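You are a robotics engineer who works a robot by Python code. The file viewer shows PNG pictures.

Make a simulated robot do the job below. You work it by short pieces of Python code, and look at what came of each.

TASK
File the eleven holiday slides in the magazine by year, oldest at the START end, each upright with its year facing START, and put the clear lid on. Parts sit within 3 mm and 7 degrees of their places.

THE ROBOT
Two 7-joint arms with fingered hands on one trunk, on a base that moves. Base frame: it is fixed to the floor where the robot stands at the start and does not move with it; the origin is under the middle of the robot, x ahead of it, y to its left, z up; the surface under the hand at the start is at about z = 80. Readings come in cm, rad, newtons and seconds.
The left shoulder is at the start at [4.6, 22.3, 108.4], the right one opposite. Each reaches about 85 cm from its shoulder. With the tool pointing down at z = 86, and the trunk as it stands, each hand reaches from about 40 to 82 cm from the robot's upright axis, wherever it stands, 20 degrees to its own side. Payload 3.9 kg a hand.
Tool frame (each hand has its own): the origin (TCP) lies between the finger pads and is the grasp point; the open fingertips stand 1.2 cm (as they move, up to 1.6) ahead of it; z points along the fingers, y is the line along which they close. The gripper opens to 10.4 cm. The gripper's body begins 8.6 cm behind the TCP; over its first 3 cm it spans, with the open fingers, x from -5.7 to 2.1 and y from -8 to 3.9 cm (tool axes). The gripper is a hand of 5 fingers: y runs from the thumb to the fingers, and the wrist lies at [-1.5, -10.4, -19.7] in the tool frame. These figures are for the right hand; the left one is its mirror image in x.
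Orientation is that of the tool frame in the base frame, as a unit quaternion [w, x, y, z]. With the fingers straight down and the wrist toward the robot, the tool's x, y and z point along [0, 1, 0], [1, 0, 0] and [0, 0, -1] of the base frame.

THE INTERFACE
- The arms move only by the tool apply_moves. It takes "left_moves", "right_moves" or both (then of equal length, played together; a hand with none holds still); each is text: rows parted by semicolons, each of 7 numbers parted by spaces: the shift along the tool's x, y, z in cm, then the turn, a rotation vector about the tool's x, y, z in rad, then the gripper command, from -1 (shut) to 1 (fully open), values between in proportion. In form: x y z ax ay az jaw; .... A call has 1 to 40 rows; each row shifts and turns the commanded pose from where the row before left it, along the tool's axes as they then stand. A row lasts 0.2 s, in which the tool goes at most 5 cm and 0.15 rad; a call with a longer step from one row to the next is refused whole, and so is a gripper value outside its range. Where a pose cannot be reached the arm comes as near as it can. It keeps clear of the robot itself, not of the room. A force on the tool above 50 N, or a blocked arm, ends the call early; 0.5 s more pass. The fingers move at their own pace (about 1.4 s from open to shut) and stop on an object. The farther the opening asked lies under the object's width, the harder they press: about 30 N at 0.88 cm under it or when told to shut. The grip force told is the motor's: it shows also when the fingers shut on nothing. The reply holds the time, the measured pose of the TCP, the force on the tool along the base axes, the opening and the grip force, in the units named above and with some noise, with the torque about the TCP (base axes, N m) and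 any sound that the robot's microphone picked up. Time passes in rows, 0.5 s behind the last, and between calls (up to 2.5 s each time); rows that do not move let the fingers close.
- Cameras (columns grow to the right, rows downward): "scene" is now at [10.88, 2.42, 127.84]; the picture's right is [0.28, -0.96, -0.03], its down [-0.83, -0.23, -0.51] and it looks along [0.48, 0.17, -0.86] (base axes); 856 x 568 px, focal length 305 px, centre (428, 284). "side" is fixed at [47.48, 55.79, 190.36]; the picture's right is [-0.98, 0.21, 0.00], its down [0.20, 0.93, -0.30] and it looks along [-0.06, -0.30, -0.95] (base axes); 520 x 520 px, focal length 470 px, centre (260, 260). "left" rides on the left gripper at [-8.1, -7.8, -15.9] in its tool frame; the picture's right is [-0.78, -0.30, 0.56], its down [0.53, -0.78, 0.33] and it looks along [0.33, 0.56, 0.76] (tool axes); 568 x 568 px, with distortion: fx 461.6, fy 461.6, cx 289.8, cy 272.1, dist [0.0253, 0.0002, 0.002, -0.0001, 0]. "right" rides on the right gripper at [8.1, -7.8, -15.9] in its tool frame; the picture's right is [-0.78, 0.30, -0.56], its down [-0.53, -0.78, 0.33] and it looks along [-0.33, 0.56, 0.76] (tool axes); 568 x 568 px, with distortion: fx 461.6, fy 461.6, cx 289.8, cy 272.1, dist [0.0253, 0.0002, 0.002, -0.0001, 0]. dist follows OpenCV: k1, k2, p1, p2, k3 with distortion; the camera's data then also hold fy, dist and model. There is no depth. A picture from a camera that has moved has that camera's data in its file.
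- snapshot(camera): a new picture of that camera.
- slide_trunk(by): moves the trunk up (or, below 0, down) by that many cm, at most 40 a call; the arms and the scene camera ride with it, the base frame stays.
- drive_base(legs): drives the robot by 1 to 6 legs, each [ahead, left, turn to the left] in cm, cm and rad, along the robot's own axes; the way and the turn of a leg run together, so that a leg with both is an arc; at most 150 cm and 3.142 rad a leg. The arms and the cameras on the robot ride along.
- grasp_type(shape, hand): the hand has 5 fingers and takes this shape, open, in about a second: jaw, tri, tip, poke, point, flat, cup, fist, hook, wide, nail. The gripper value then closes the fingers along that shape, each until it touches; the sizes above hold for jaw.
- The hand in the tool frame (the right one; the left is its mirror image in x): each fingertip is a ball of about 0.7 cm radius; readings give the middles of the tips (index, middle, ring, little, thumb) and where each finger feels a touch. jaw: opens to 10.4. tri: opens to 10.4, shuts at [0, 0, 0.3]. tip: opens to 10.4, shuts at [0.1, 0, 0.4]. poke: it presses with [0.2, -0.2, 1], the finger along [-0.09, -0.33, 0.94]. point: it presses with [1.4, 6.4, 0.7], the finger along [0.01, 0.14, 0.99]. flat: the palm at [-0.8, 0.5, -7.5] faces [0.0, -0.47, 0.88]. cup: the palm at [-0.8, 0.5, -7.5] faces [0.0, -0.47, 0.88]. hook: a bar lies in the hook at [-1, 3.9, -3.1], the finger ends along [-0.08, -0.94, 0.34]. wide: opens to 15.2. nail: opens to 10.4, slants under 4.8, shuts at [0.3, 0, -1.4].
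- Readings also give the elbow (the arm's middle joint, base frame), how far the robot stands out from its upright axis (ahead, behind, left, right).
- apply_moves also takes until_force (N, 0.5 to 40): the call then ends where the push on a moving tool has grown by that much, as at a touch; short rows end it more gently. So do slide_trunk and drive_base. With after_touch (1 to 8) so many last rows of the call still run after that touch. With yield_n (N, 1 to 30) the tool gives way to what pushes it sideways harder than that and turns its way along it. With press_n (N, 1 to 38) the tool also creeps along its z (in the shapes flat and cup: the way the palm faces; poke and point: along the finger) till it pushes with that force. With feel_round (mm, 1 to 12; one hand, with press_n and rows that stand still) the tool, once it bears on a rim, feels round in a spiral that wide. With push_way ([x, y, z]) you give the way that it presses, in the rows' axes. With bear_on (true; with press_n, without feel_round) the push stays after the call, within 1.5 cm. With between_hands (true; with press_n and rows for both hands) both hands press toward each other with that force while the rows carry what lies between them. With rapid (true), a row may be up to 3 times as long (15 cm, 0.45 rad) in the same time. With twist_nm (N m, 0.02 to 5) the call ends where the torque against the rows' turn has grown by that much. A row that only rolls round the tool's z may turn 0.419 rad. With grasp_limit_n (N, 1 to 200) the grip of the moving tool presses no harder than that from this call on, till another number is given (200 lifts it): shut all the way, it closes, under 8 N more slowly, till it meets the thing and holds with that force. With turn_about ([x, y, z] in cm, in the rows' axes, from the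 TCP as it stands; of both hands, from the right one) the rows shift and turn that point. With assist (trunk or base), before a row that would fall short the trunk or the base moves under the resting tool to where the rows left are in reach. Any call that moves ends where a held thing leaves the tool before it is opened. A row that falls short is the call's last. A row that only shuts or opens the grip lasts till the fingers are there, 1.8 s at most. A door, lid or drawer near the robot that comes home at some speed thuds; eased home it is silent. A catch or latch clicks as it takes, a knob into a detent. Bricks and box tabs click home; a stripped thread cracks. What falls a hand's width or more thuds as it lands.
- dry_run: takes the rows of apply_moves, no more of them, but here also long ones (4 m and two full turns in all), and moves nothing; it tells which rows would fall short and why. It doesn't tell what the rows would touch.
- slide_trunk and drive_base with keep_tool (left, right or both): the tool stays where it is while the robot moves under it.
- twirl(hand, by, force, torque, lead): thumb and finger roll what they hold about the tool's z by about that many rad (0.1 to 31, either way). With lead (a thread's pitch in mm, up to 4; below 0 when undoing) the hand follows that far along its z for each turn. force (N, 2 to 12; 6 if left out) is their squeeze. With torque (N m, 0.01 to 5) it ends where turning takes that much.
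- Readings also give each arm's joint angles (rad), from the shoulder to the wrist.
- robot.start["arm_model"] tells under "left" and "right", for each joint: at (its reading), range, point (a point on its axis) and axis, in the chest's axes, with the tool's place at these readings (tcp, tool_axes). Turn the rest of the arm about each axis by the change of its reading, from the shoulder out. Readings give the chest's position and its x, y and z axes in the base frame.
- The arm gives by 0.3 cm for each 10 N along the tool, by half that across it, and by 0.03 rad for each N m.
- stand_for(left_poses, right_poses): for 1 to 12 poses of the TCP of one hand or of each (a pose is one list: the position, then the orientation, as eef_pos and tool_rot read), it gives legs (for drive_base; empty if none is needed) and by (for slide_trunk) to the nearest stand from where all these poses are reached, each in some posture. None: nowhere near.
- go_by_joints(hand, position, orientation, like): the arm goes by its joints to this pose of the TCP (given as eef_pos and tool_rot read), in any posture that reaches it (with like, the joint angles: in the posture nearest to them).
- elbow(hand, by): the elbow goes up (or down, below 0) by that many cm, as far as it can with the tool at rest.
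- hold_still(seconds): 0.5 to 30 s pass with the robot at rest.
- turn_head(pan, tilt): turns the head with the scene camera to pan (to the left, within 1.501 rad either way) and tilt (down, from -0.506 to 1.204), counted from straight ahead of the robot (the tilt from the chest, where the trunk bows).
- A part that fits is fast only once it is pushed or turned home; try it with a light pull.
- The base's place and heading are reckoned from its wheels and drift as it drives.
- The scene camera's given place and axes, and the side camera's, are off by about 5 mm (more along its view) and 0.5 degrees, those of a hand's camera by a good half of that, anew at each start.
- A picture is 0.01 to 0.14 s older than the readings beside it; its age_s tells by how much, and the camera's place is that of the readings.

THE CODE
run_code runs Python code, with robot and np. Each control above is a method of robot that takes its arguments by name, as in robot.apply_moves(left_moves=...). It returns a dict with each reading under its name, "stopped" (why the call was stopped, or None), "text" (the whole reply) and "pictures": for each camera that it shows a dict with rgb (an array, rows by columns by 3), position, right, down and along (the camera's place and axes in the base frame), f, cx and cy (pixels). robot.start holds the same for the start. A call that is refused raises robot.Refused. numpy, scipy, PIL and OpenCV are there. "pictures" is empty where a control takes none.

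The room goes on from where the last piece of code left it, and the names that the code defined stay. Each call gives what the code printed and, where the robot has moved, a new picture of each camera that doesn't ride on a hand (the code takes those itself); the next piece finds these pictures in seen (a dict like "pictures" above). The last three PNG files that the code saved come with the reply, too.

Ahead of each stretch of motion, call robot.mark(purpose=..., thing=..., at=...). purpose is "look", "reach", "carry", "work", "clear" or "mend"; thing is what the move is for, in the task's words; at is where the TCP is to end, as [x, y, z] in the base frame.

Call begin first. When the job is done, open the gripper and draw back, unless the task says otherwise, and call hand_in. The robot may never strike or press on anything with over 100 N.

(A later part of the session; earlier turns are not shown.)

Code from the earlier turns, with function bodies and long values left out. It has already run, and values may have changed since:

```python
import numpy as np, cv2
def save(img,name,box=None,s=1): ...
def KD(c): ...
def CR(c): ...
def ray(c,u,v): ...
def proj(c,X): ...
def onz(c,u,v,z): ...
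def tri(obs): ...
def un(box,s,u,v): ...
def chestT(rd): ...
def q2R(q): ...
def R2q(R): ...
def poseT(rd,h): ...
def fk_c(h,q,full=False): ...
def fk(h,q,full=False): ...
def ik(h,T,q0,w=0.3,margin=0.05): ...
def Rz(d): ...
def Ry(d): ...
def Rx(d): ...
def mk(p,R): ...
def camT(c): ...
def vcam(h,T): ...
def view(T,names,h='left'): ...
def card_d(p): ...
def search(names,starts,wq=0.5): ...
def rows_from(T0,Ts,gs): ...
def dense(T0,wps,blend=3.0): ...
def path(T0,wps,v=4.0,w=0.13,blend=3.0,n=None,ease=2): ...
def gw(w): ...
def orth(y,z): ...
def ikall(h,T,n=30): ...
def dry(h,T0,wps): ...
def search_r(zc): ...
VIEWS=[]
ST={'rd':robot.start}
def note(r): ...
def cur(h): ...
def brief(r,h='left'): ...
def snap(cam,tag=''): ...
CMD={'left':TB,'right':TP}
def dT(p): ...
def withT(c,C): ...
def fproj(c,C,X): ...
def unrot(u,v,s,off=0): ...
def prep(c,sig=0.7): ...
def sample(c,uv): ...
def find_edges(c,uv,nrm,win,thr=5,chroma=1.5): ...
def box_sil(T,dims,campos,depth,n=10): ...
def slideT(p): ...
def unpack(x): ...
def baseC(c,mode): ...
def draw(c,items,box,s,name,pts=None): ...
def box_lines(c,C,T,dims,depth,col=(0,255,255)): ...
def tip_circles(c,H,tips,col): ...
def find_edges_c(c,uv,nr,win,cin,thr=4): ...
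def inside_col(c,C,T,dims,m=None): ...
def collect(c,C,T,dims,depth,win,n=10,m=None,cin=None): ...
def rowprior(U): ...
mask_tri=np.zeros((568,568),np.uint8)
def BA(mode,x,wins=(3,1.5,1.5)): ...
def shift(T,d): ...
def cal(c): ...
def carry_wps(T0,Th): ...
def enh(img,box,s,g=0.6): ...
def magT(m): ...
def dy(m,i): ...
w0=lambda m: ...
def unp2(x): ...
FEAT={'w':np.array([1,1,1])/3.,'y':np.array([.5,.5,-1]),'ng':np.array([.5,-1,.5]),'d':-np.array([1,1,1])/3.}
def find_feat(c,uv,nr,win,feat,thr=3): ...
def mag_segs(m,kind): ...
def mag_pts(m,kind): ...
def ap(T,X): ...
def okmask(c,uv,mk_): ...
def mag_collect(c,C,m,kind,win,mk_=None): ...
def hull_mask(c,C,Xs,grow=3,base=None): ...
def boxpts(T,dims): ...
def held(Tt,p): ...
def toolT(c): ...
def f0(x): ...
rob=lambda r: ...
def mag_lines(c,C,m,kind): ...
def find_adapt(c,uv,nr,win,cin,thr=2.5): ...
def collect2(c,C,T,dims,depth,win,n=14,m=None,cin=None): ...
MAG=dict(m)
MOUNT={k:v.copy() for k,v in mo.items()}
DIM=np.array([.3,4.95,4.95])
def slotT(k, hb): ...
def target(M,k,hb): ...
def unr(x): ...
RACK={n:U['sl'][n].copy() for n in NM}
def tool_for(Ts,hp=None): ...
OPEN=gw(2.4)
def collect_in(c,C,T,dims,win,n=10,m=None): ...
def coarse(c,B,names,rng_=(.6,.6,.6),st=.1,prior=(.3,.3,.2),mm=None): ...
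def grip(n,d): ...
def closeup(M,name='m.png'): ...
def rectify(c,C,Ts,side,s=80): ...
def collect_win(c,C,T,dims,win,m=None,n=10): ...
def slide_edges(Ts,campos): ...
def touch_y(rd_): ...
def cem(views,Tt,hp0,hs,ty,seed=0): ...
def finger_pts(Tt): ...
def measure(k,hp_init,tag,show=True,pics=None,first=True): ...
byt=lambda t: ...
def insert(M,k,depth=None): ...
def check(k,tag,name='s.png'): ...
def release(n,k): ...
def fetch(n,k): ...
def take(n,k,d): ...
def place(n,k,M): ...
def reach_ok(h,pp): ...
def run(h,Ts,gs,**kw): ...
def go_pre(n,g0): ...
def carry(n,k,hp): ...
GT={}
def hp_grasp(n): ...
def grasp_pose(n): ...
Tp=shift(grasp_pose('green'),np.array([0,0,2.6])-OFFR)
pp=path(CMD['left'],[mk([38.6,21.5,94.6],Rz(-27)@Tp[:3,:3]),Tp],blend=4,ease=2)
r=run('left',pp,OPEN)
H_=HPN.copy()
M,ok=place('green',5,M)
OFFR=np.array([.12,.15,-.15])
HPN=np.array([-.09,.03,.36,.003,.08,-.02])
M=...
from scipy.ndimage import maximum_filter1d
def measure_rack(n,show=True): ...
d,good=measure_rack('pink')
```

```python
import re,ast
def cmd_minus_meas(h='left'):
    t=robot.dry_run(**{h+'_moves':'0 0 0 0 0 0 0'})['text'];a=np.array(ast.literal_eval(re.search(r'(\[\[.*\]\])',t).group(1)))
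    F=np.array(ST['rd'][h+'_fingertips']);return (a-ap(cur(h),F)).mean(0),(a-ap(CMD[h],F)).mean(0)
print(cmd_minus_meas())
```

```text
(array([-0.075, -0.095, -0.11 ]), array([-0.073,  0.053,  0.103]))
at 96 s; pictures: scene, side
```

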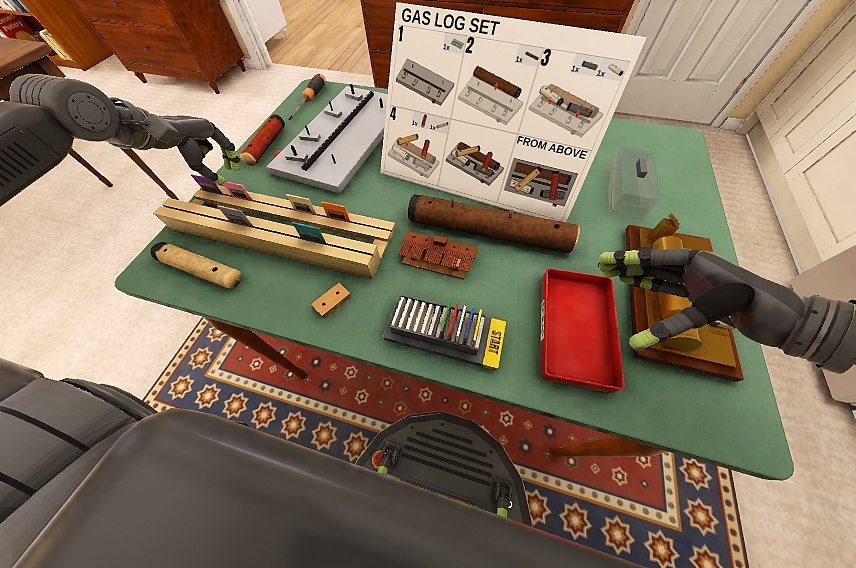

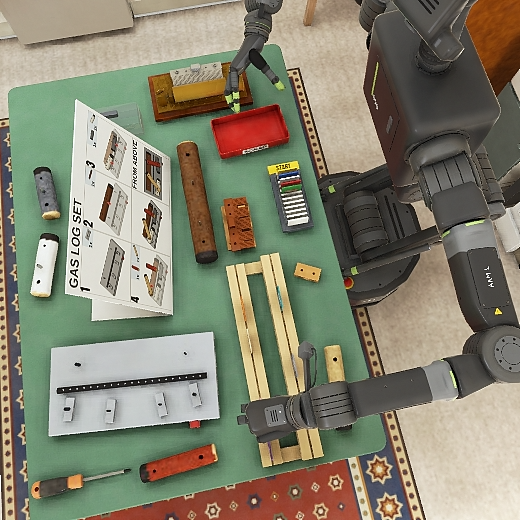

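```python
d[2]=-2.88
M=take('pink',6,d)
```

```text
t 98.1 stopped: None | left [46.84 55.66 85.43] [0.029 0.704 0.709 0.028] F [-0.4, 0.2, 0.8] w 0.0 g 7.7 q [-0.365  1.543  0.36   1.578  1.541 -0.726  0.009]
[[-0.92, 0.51, 0.49], [0.85, 0.59, 0.37], [2.6, -0.65, -5.63], [3.54, -0.69, -6.24], [0.03, -0.92, 0.26]] [[-0.93, -0.03, 0.35], [0.91, 0.18, 0.36], None, None, [0.01, -0.31, 0.39]]
t 103.6 stopped: None | left [29.31  7.71 89.53] [ 0.036  0.999  0.01  -0.001] F [-0.1, 0.9, 0.5] w 0.0 g 8.5 q [-0.731  2.344  0.742  2.379  2.161 -0.375 -0.555]
rows 23 low over near row [91.5 91.4 91.3 91. ] [[-0.89, 0.44, 0.39], [0.92, 0.6, 0.43], [2.46, -0.53, -6.48], [3.77, -0.57, -7.15], [-0.02, -0.75, 0.26]] [[-0.85, -0.03, 0.44], [0.93, 0.14, 0.33], None, None, [-0.04, -0.17, 0.29]]
h6 fit [(99, 0.16), (72, 0.1), (119, 0.14), (69, 0.18)] search [ 0.022  0.093  0.511 -0.022  0.104 -0.074] 0.82 in hand [ 0.022  0.116  0.5   -0.026  0.101 -0.074] vs touch -0.002 
   cam shifts [-0.023  0.07  -0.029] [-0.083 -0.002  0.046] 
   bottom vs slot [0.006 0.297 1.026] rot deg [ 1.478  1.486 -3.049]
good True
at 104 s; pictures: scene, side, m.png
```

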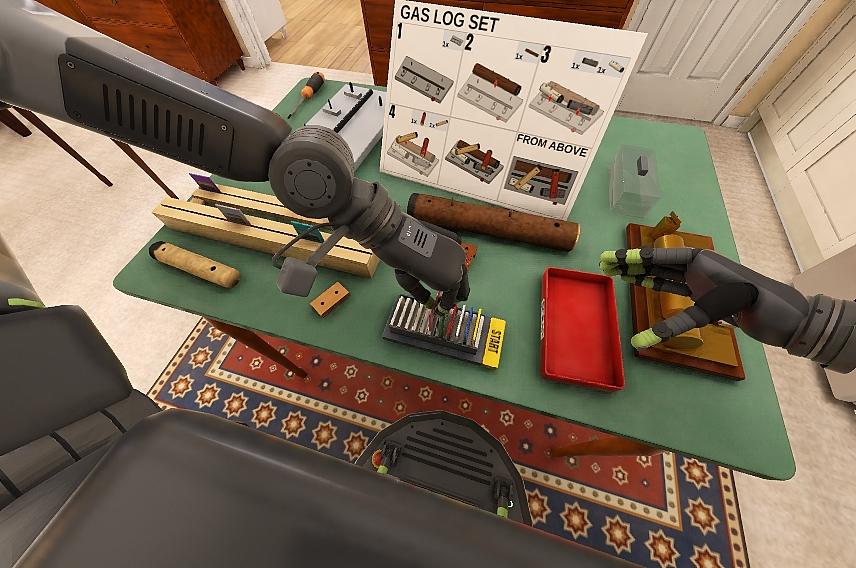

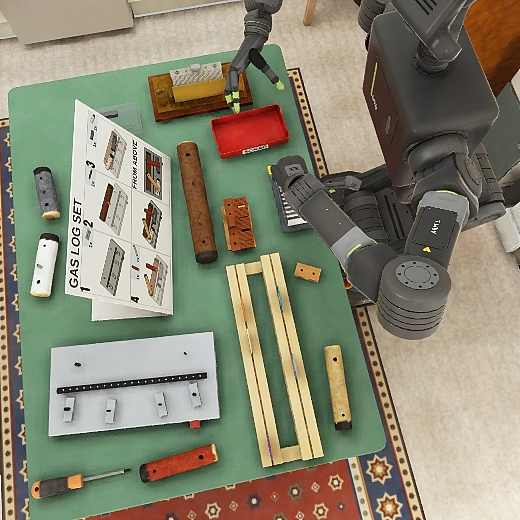

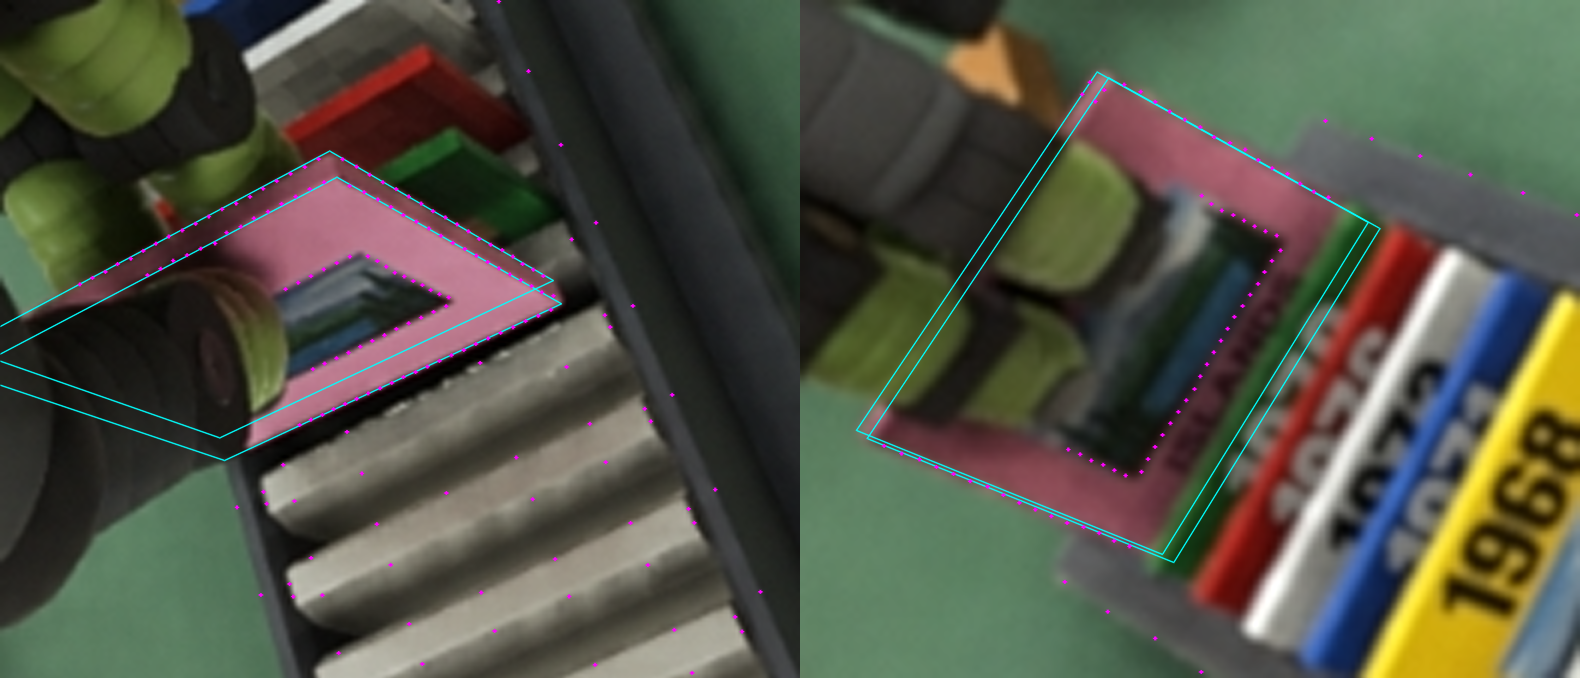

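```python
M,ok=place('pink',6,M);print(ok)
OFFR=np.array([.15,.2,0.0]);HPN=np.array([-.08,.04,.34,.0,.085,-.03]);OFFM=np.array([.03,.05,-.1])
if ok: M=fetch('grey',7)
```

```text
t 104.9 stopped: None | left [29.23  7.48 88.81] [0.049 0.998 0.036 0.014] F [0.0, 0.8, -0.5] w 0.0 g 7.9 q [-0.675  2.389  0.632  2.423  2.063 -0.225 -0.456]
h6_0 fit [(98, 0.22), (70, 0.11), (120, 0.13), (38, 0.2)] search [ 0.04   0.058  0.488 -0.023  0.104 -0.073] 0.81 in hand [ 0.037  0.063  0.484 -0.019  0.103 -0.067] vs touch 0.029 
   cam shifts [-0.04  -0.088 -0.1  ] [-0.071 -0.006  0.032] 
   bottom vs slot [ 0.016 -0.001  0.285] rot deg [ 0.148 -0.492  0.391]
t 106.3 stopped: None | left [29.27  7.68 87.69] [0.05  0.998 0.033 0.009] F [-0.7, 0.0, -0.1] w 0.0 g 7.8 q [-0.721  2.393  0.63   2.409  2.044 -0.213 -0.469]
depth 0.82 [[-1.02, 0.5, 0.4], [0.92, 0.6, 0.43], [2.46, -0.53, -6.48], [3.77, -0.57, -7.15], [-0.02, -0.75, 0.26]] [[-0.88, 0.0, 0.35], [0.8, 0.16, 0.29], None, None, [-0.15, -0.12, 0.29]]
t 107.5 stopped: None | left [29.24  7.7  87.74] [0.05  0.998 0.033 0.009] F [-1.0, 0.0, 0.0] w 0.66 g 0.0 q [-0.719  2.391  0.63   2.41   2.046 -0.215 -0.469]
[[-0.89, 1.01, 0.37], [0.98, 1.09, 0.4], [2.46, -0.53, -6.48], [3.77, -0.57, -7.15], [0.05, -1.22, 0.32]] [[-0.96, 1.09, 1.23], None, None, None, None]
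True
t 112.1 stopped: None | left [38.45 48.1  91.24] [0.028 0.699 0.713 0.033] F [-0.9, -1.0, -0.2] w 2.31 g 0.0 q [-0.112  1.028  0.723  2.079  1.14  -1.466  0.131]
rows 17 lowest over near row None
grey shift [ 0.   0.2 -0. ] score 0.81 next 0.66 to go [-0.05  -0.03  -2.547] tool-cmd [ 0.2    0.23  -0.053] age 0.087
t 114.7 stopped: None | left [38.23 48.31 88.76] [0.028 0.701 0.712 0.033] F [0.1, 0.3, 1.0] w 0.03 g 7.7 q [-0.14   0.972  0.703  2.08   1.094 -1.428  0.096]
[[-0.95, 0.61, 0.39], [0.88, 0.74, 0.37], [2.51, -0.75, -6.07], [3.58, -0.8, -6.56], [0.01, -0.71, 0.28]] [[-0.81, 0.15, 0.36], [0.88, 0.2, 0.29], None, None, [-0.03, -0.06, 0.23]]
t 120.0 stopped: None | left [29.44  8.77 89.61] [0.041 0.999 0.016 0.001] F [-0.3, 0.6, 0.2] w 0.03 g 7.7 q [-0.691  2.321  0.674  2.384  2.234 -0.36  -0.658]
rows 21 low over near row [84.9 86.6 89.3 90.9 91.  91.1 91.2 91.3 91.4 91.4 91.2] [[-0.95, 0.61, 0.39], [0.82, 0.68, 0.37], [2.51, -0.49, -6.55], [3.68, -0.61, -7.07], [0.01, -0.71, 0.28]] [[-0.88, 0.1, 0.38], [0.93, 0.16, 0.3], None, None, [0.04, -0.24, 0.29]]
h7 fit [(82, 0.24), (71, 0.11), (121, 0.18), (61, 0.27)] search [ 0.013  0.023  0.402 -0.057  0.099 -0.015] 0.69 in hand [ 0.002  0.023  0.407 -0.061  0.094 -0.022] vs touch -0.009 
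   cam shifts [-0.084 -0.051  0.073] [-0.093  0.031  0.09 ] 
   bottom vs slot [-0.18   0.19   0.937] rot deg [0.718 3.515 0.424]
good True
at 120 s; pictures: scene, side, s.png, r.png, m.png
```

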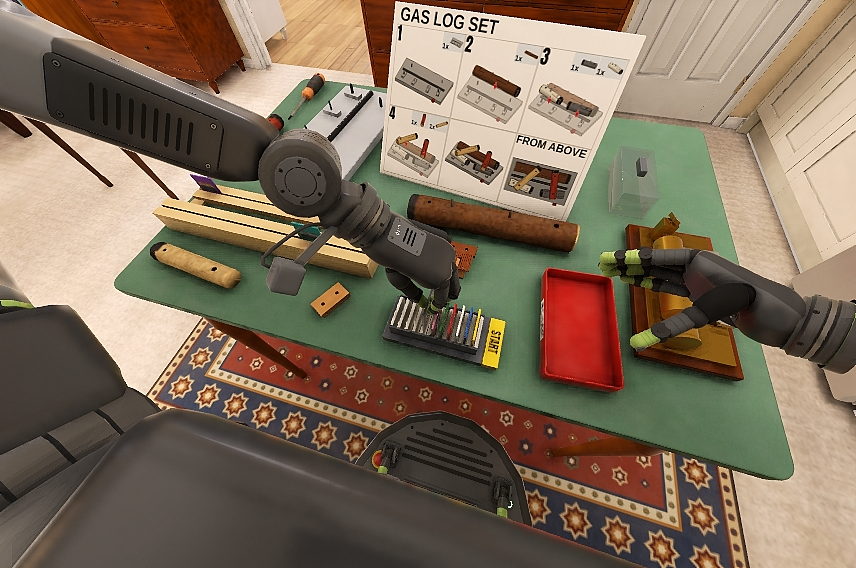

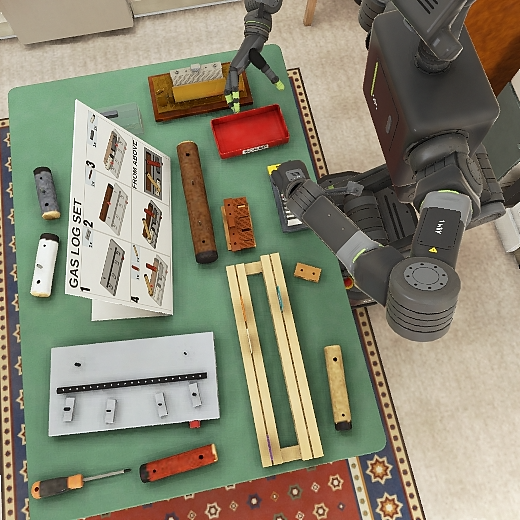

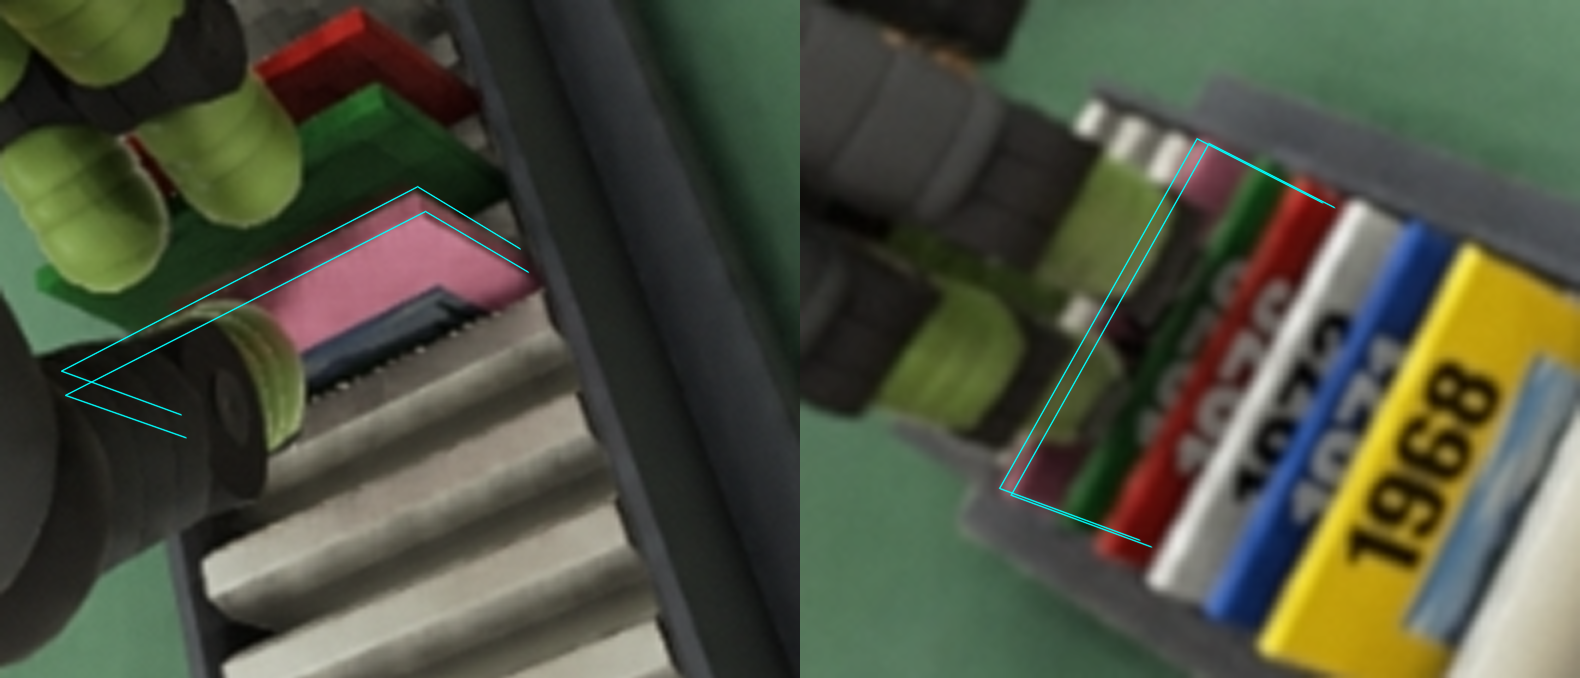

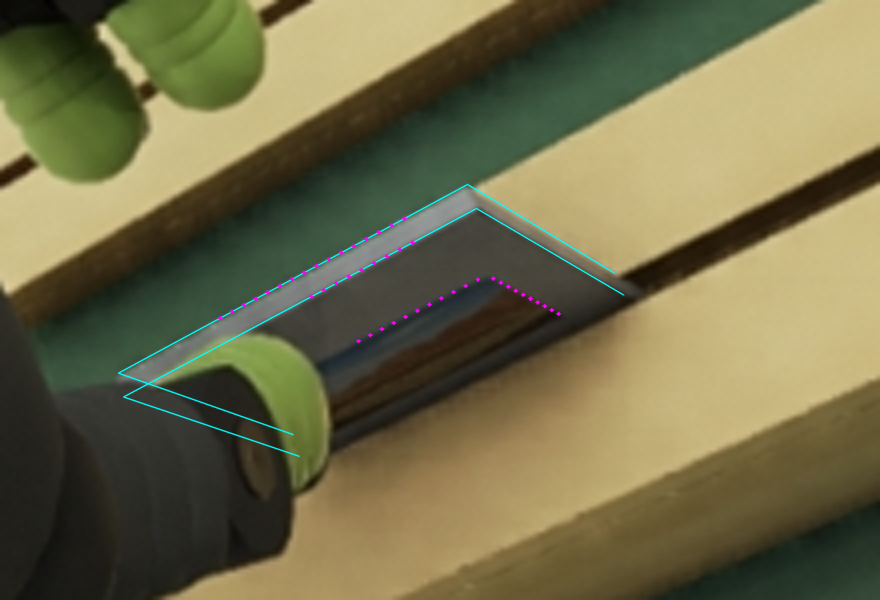

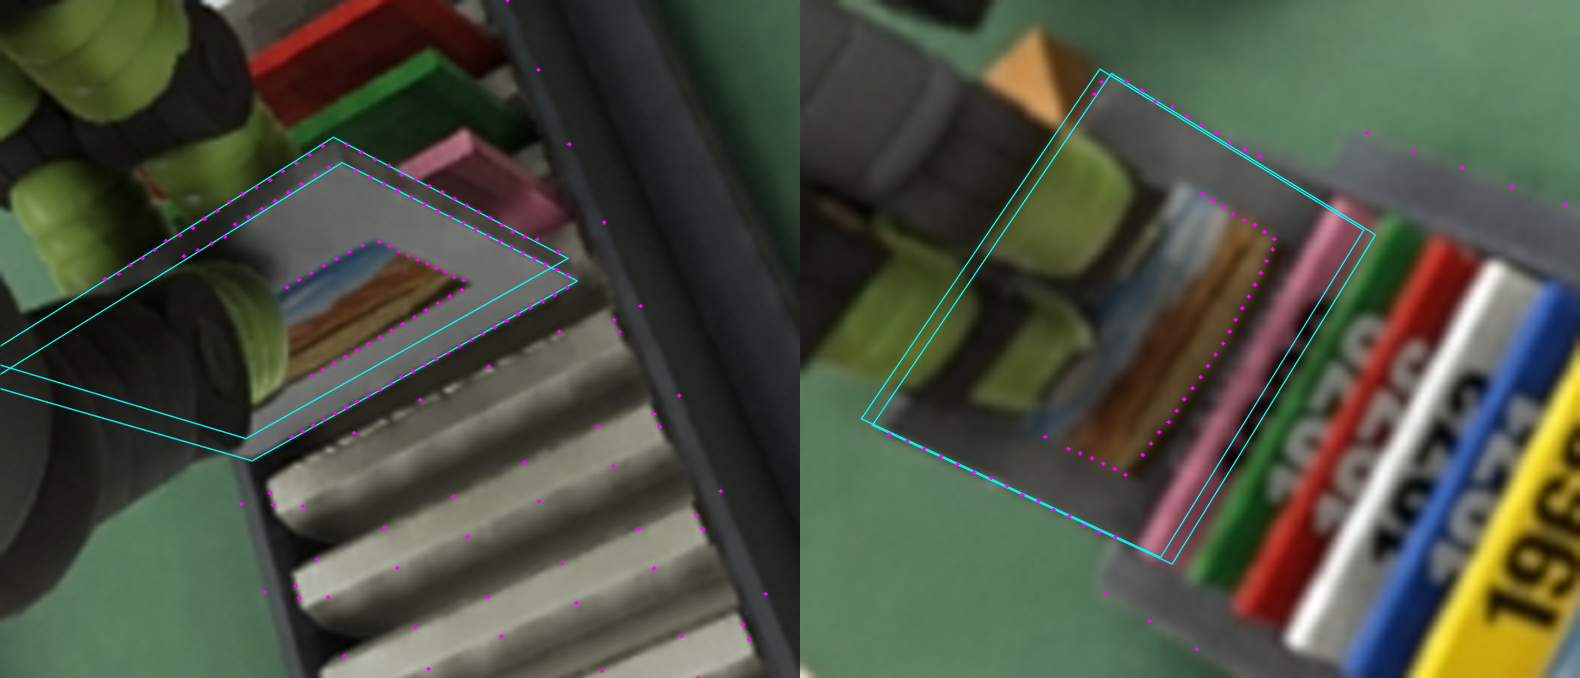

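```python
def insert(M,k,depth=None):
    Fp=ap(np.linalg.inv(held(np.eye(4),M['hp'])),np.array([[-.92,1.1,1.23],[.9,1.1,1.23]]))
    if depth is None: depth=min(1.0,MAG['dep']+Fp[:,2].min()-.18)
    Te=target(M,k,-depth);h=M['bot'][2]
    hs_=np.linspace(h,-depth,max(3,int(np.ceil((h+depth)/.3)))+1)[1:]
    Ts_=[shift(Te,[0,0,a+depth]) for a in hs_]
    if h>.2: Ts_=[shift(Te,[0,0,max(h-.12,.2)+depth])]+Ts_
    assert reach_ok('left',Ts_)
    r=run('left',Ts_,-1,until_force=2.5);brief(r);print('depth',round(depth,2),r['left_fingertips'],r.get('left_touch'));return r
print(reach_ok('left',[target(M,7,.25),target(M,7,-1)]),ik('left',target(M,7,-1),np.array(ST['rd']['left_joint angles']),margin=0))
if reach_ok('left',[target(M,7,.25),target(M,7,-1)]):
    M,ok=place('grey',7,M);print(ok)
```

```text
True (array([-0.686,  2.385,  0.575,  2.417,  2.146, -0.199, -0.651]), np.float64(3.0812628746289614e-05))
t 121.0 stopped: None | left [29.2   8.59 89.  ] [0.047 0.998 0.013 0.031] F [0.3, -0.9, 0.1] w 0.03 g 8.5 q [-0.654  2.365  0.59   2.423  2.173 -0.236 -0.651]
h7_0 fit [(83, 0.23), (71, 0.1), (122, 0.14), (35, 0.37)] search [ 0.052  0.054  0.318 -0.063  0.099 -0.023] 0.76 in hand [ 0.038  0.039  0.338 -0.063  0.095 -0.026] vs touch 0.012 
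   cam shifts [0.065 0.024 0.017] [-0.083  0.     0.045] 
   bottom vs slot [ 0.    -0.078  0.162] rot deg [ 0.069  0.151 -0.061]
t 122.1 stopped: None | left [29.23  8.59 87.89] [0.047 0.998 0.013 0.03 ] F [-0.2, 0.6, 0.5] w 0.03 g 8.6 q [-0.677  2.384  0.565  2.421  2.145 -0.199 -0.649]
depth 0.87 [[-0.95, 0.61, 0.39], [0.82, 0.68, 0.37], [2.51, -0.49, -6.55], [3.68, -0.61, -7.07], [0.01, -0.71, 0.28]] [[-0.93, 0.16, 0.45], [0.92, 0.21, 0.31], None, None, [-0.01, -0.19, 0.33]]
t 123.6 stopped: None | left [29.23  8.6  87.9 ] [0.047 0.998 0.013 0.03 ] F [-0.1, 0.0, 0.5] w 0.75 g 0.0 q [-0.677  2.384  0.565  2.421  2.145 -0.199 -0.649]
[[-0.91, 1.06, 0.4], [0.8, 1.13, 0.44], [2.48, -0.68, -5.69], [3.58, -0.82, -6.34], [-0.04, -1.18, 0.31]] None
True
at 124 s; pictures: scene, side, m.png, s.png
```

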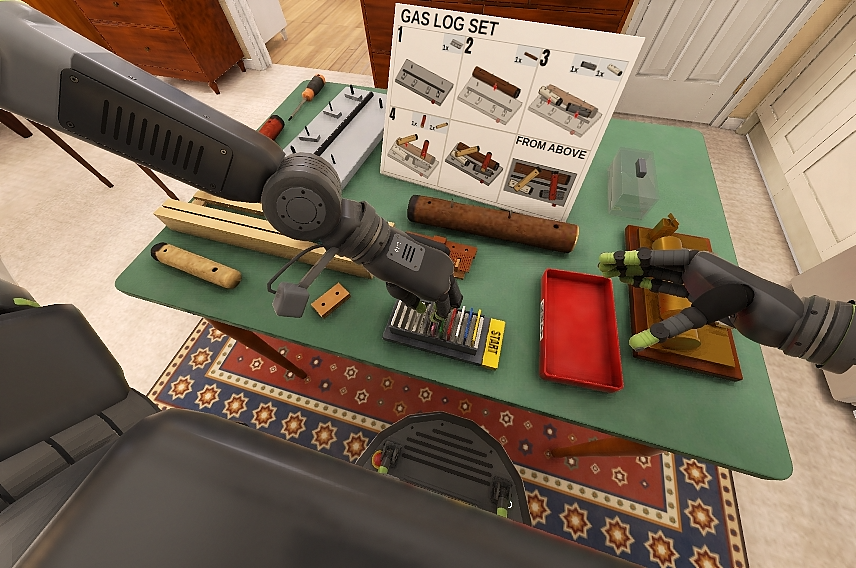

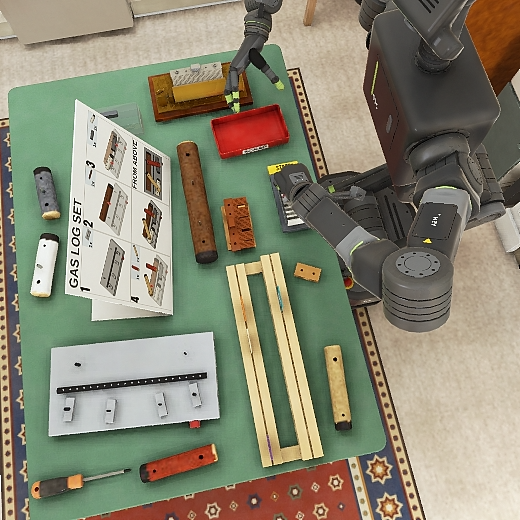

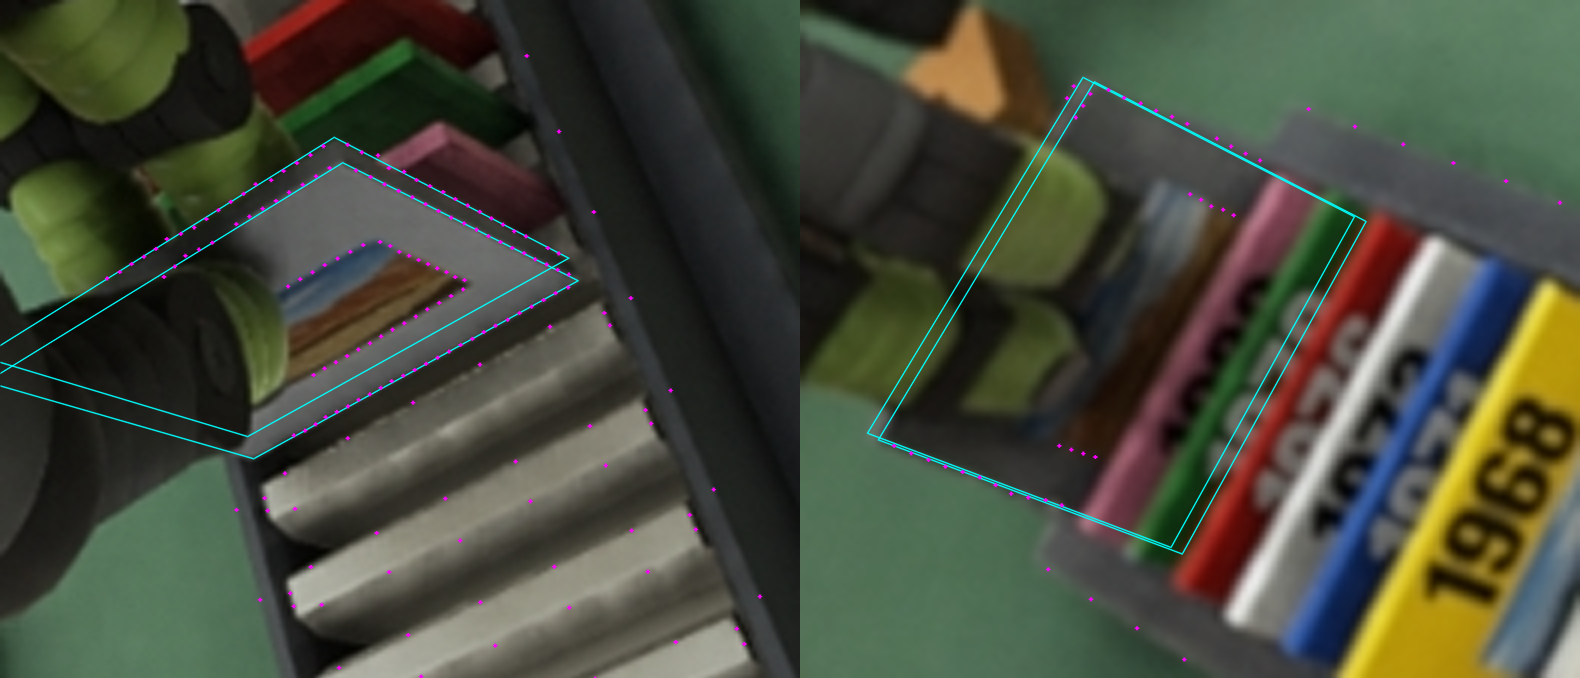

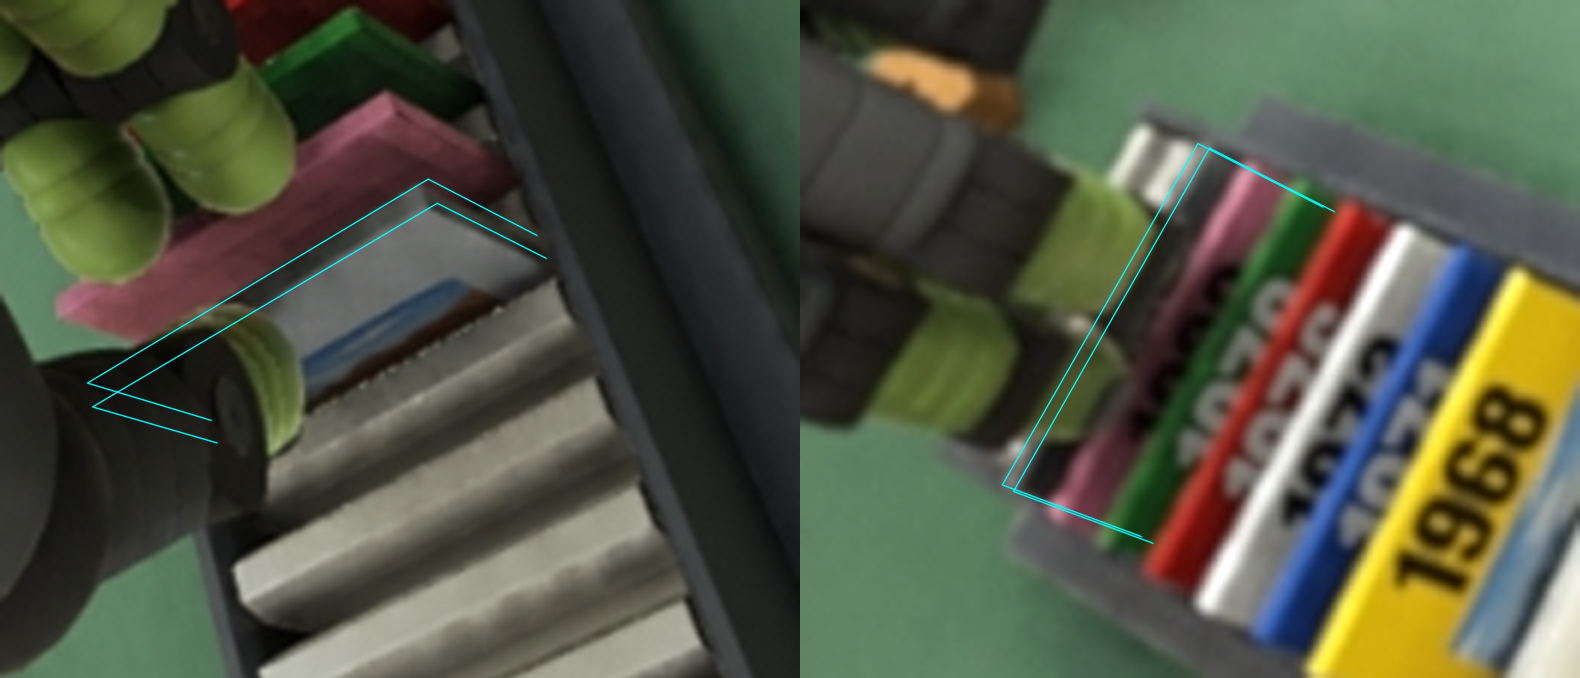

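```python
HPN=np.array([-.07,.04,.35,-.01,.088,-.03]);OFFR=np.array([.15,.15,-.03])
M=fetch('orange',8)
if M: draw(M['cl'],mag_lines(M['cl'],M['Cl'],MAG,'L'),(230,200,568,568),3,'a.png')
```

```text
t 128.4 stopped: None | left [46.6  32.99 88.03] [0.028 0.701 0.712 0.035] F [-0.3, 0.6, -0.9] w 2.25 g 0.1 q [-0.419  2.159  0.187  2.159  0.866 -0.6    1.445]
rows 17 lowest over near row 94.34223394962262
orange shift [ 0.175  0.05  -0.05 ] score 0.82 next 0.71 to go [ 0.064 -0.039 -2.669] tool-cmd [0.086 0.189 0.039] age 0.096
t 130.7 stopped: None | left [46.65 32.96 85.5 ] [0.027 0.701 0.712 0.035] F [-0.5, 0.3, 0.4] w 0.0 g 8.0 q [-0.532  2.121  0.239  2.145  0.752 -0.621  1.504]
[[-0.99, 0.43, 0.37], [0.83, 0.65, 0.26], [2.49, -0.69, -5.6], [3.59, -0.79, -6.29], [0.01, -0.81, 0.24]] [[-0.97, -0.07, 0.35], [0.9, 0.0, 0.43], None, None, [-0.05, -0.28, 0.28]]
t 136.0 stopped: None | left [29.35 10.09 89.47] [0.041 0.999 0.014 0.006] F [-0.5, -0.1, 0.0] w 0.01 g 7.5 q [-0.703  2.248  0.679  2.391  2.185 -0.41  -0.661]
rows 21 low over near row [91.3 91.3 91.1] [[-0.99, 0.43, 0.37], [0.83, 0.65, 0.26], [2.49, -0.38, -6.6], [3.75, -0.49, -7.1], [-0.02, -0.83, 0.12]] [[-0.83, -0.09, 0.41], [0.94, 0.08, 0.34], None, None, [-0.07, -0.34, 0.33]]
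h8 fit [(66, 0.23), (71, 0.1), (117, 0.15), (68, 0.14)] search [-0.068  0.047  0.448 -0.024  0.108 -0.085] 0.82 in hand [-0.064  0.045  0.437 -0.024  0.107 -0.087] vs touch 0.03 
   cam shifts [-0.021 -0.077 -0.053] [-0.088 -0.002  0.05 ] 
   bottom vs slot [0.025 0.345 0.972] rot deg [ 1.29   0.672 -3.318]
good True
at 136 s; pictures: scene, side, r.png, m.png, a.png
```

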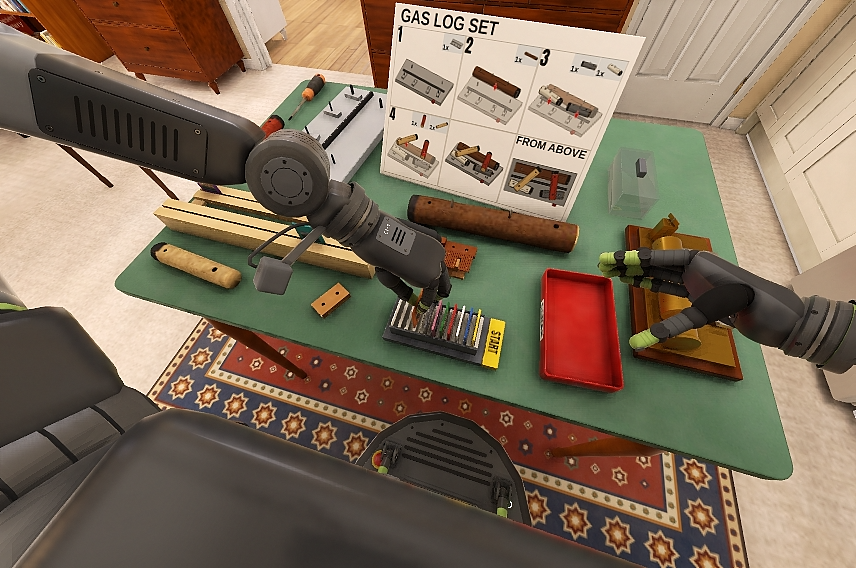

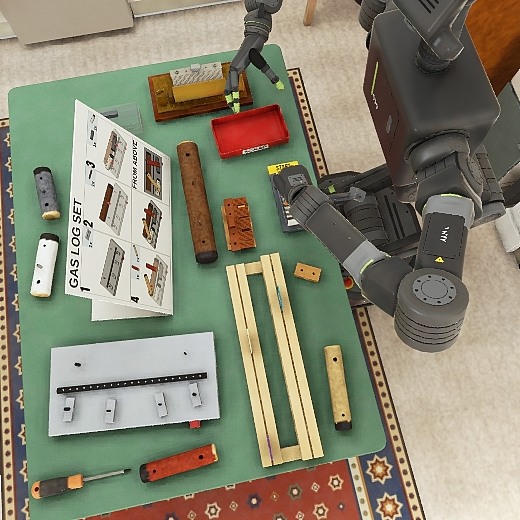

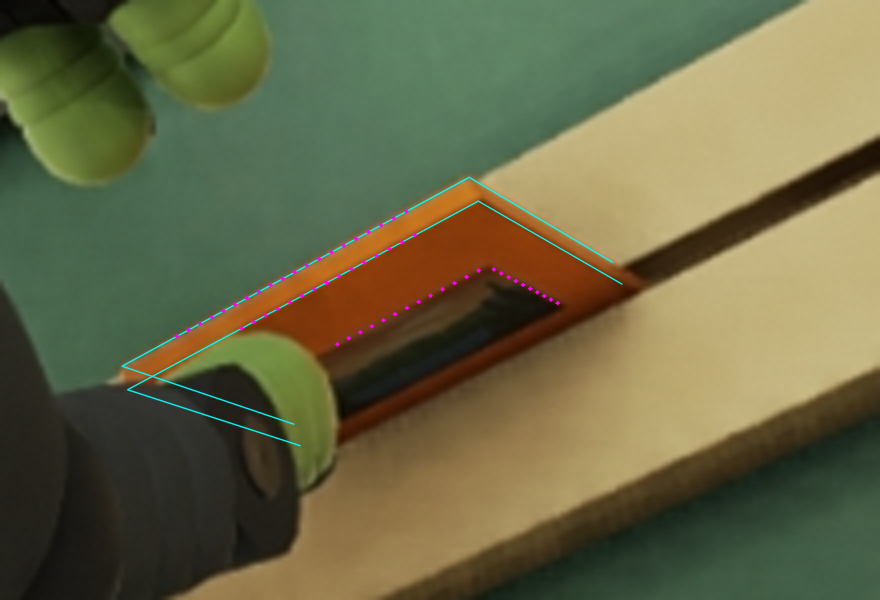

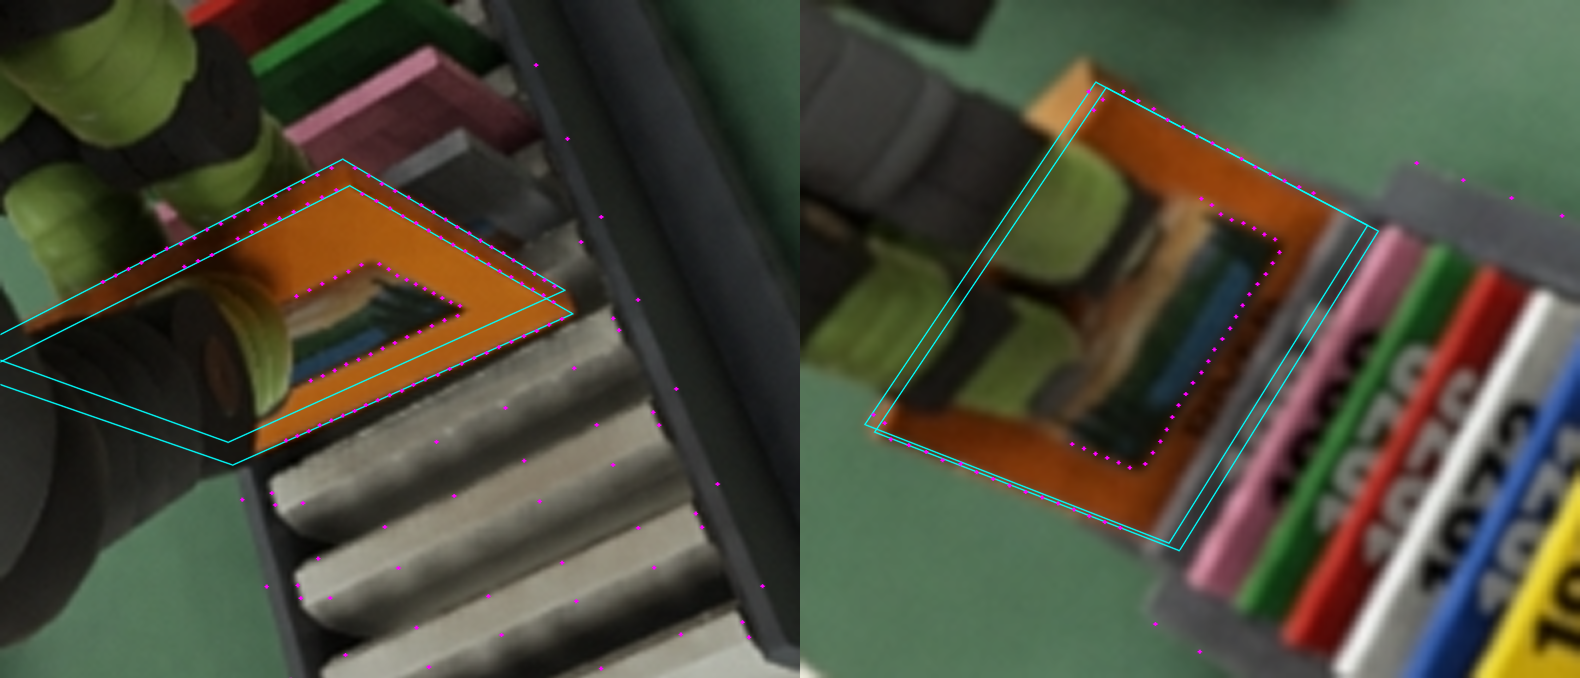

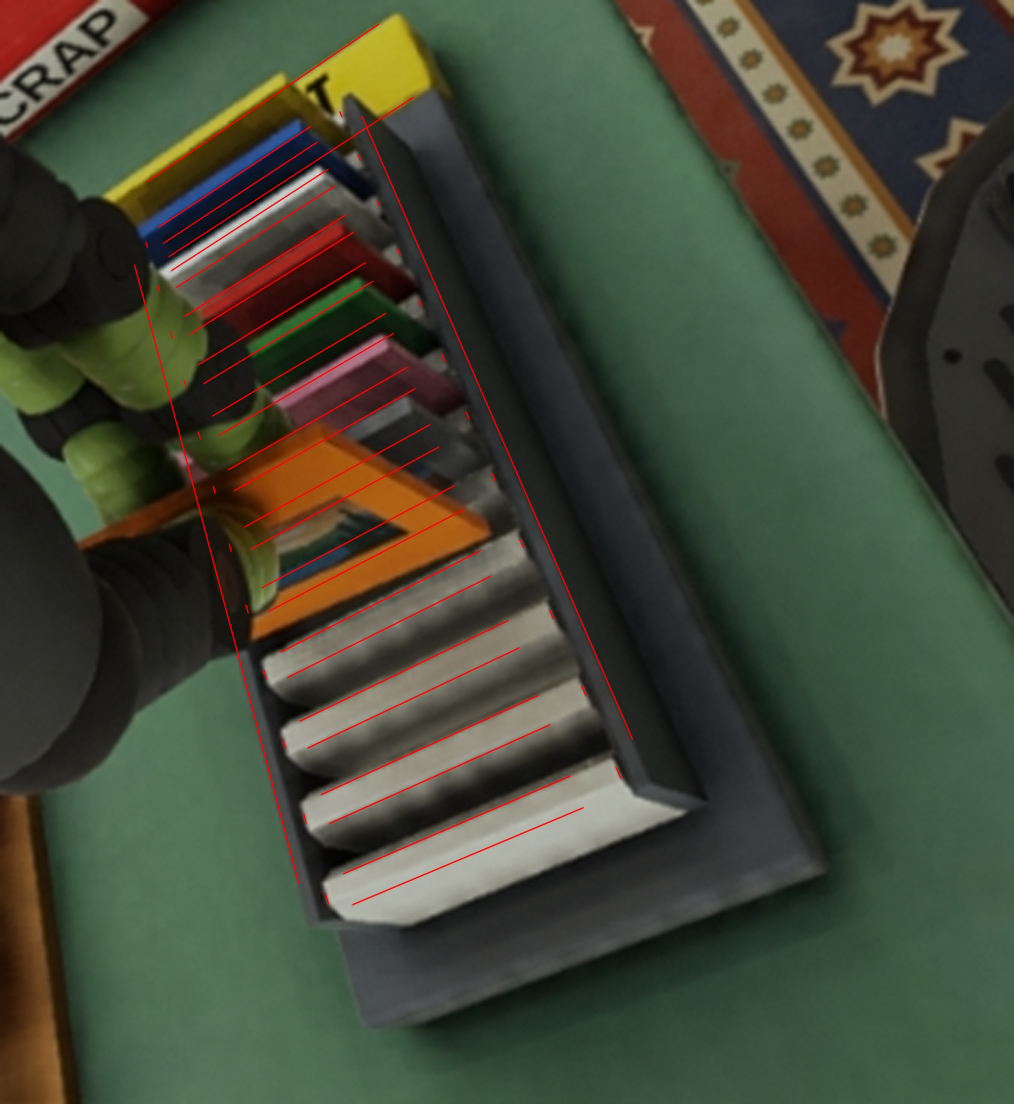

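```python
cc=withT(M['cl'],M['Cl']);iT=np.linalg.inv(magT(MAG));b3=((230,200),3)
def magxy(u,v,z): return ap(iT,onz(cc,*un(*b3,u,v),MAG['z']+z)[None])[0]
EX=[]
def add_edge(p,q,z,out,ft,n):
    A,B=magxy(*p,z),magxy(*q,z);t=np.linspace(0,1,24)[:,None];P_=A+(B-A)*t;T=magT(MAG)
    uv=fproj(cc,M['Cl'],ap(T,P_));d=uv[-1]-uv[0];d/=np.linalg.norm(d);nr=np.tile([-d[1],d[0]],(24,1));nr=nr*np.sign(((fproj(cc,M['Cl'],ap(T,P_+.01*np.array(out)))-uv)*nr).sum(1))[:,None]
    off,ok=find_feat(M['cl'],uv,nr,2.5,np.tile(FEAT[ft],(24,1)));Q=np.array([ap(iT,onz(cc,*w,MAG['z']+z)[None])[0] for w in (uv+off[:,None]*nr)[ok]])
    co=np.polyfit(t[ok,0],Q,1);A,B=co[1],co[0]+co[1];print(A,B,ok.sum(),off[ok].std().round(2));EX.append((tuple(A),tuple(B),out,ft,n))
add_edge((425,918),(670,820),-MAG['dep'],(0,1,0),'w',12)
add_edge((400,1022),(800,884),-MAG['dep']-1.3,(0,1,0),'ng',10)
add_edge((480,160),(815,845),-MAG['dep']-1.3,(-1,0,0),'ng',12)
_ms=mag_segs
def mag_segs(m,kind):
    S=_ms(m,kind)
    if kind=='L': S=[s for s in S if not (s[2]==(0,1,0) and s[3]=='w' and s[0][1]>dy(m,11.8))]+EX
    return S
M=measure(8,HPN,'h8',show=False)
if M['good'] and reach_ok('left',[target(M,8,.25),target(M,8,-1)]):
    M,ok=place('orange',8,M);print(ok)
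```

```text
[ 2.254  6.935 -2.57 ] [-2.276  6.933 -2.57 ] 24 0.15
numpy/lib/_polynomial_impl.py:674: RuntimeWarning: invalid value encountered in divide
  lhs /= scale
Traceback (most recent call last):
  File "code63", line 11, in <module>
    add_edge((400,1022),(800,884),-MAG['dep']-1.3,(0,1,0),'ng',10)
    ~~~~~~~~^^^^^^^^^^^^^^^^^^^^^^^^^^^^^^^^^^^^^^^^^^^^^^^^^^^^^^
  File "code63", line 9, in add_edge
    co=np.polyfit(t[ok,0],Q,1);A,B=co[1],co[0]+co[1];print(A,B,ok.sum(),off[ok].std().round(2));EX.append((tuple(A),tuple(B),out,ft,n))
numpy.linalg.LinAlgError: SVD did not converge in Linear Least Squares
at 136 s; pictures: none, as the robot has not moved
```

```python
_ms=mag_segs
def mag_segs(m,kind):
    S=_ms(m,kind)
    if kind=='L': S=[s for s in S if not (s[2]==(0,1,0) and s[3]=='w' and s[0][1]>dy(m,11.8))]+EX
    return S
M=measure(8,HPN,'h8',show=False)
if M['good'] and reach_ok('left',[target(M,8,.25),target(M,8,-1)]):
    M,ok=place('orange',8,M);print(ok)
```

```text
h8 fit [(78, 0.18), (71, 0.12), (117, 0.14), (68, 0.15)] search [-0.066  0.052  0.441 -0.026  0.109 -0.085] 0.82 in hand [-0.065  0.045  0.437 -0.025  0.107 -0.087] vs touch 0.029 
   cam shifts [-0.02  -0.077 -0.053] [-0.086 -0.003  0.041] 
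   bottom vs slot [0.025 0.345 0.973] rot deg [ 1.288  0.676 -3.305]
t 137.2 stopped: None | left [29.24  9.79 88.78] [0.054 0.998 0.043 0.012] F [0.3, 0.1, -0.7] w 0.01 g 7.7 q [-0.674  2.274  0.602  2.423  2.112 -0.295 -0.574]
h8_0 fit [(78, 0.18), (71, 0.12), (119, 0.12), (37, 0.13)] search [-0.037  0.066  0.393 -0.028  0.111 -0.089] 0.84 in hand [-0.053  0.052  0.409 -0.025  0.107 -0.089] vs touch 0.007 
   cam shifts [ 0.008 -0.037  0.027] [-0.081 -0.002  0.021] 
   bottom vs slot [ 0.052 -0.016  0.222] rot deg [-0.029  0.081 -0.091]
t 138.7 stopped: None | left [29.2   9.75 87.63] [0.053 0.998 0.043 0.011] F [0.1, 0.7, -0.2] w 0.01 g 8.1 q [-0.698  2.297  0.574  2.421  2.073 -0.251 -0.565]
depth 0.86 [[-0.99, 0.43, 0.37], [0.83, 0.65, 0.26], [2.49, -0.38, -6.6], [3.75, -0.49, -7.1], [-0.02, -0.83, 0.12]] [[-0.9, -0.1, 0.43], [0.92, 0.1, 0.31], None, None, [-0.07, -0.27, 0.3]]
t 139.9 stopped: None | left [29.23  9.76 87.68] [0.053 0.998 0.043 0.011] F [-0.1, 0.0, 0.2] w 0.68 g 0.0 q [-0.698  2.295  0.576  2.421  2.075 -0.253 -0.565]
[[-0.91, 0.91, 0.33], [0.91, 1.04, 0.38], [2.49, -0.38, -6.6], [3.75, -0.49, -7.1], [-0.02, -1.21, 0.31]] [[-1.39, 0.87, 1.29], None, None, None, None]
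True
at 140 s; pictures: scene, side, m.png, s.png
```

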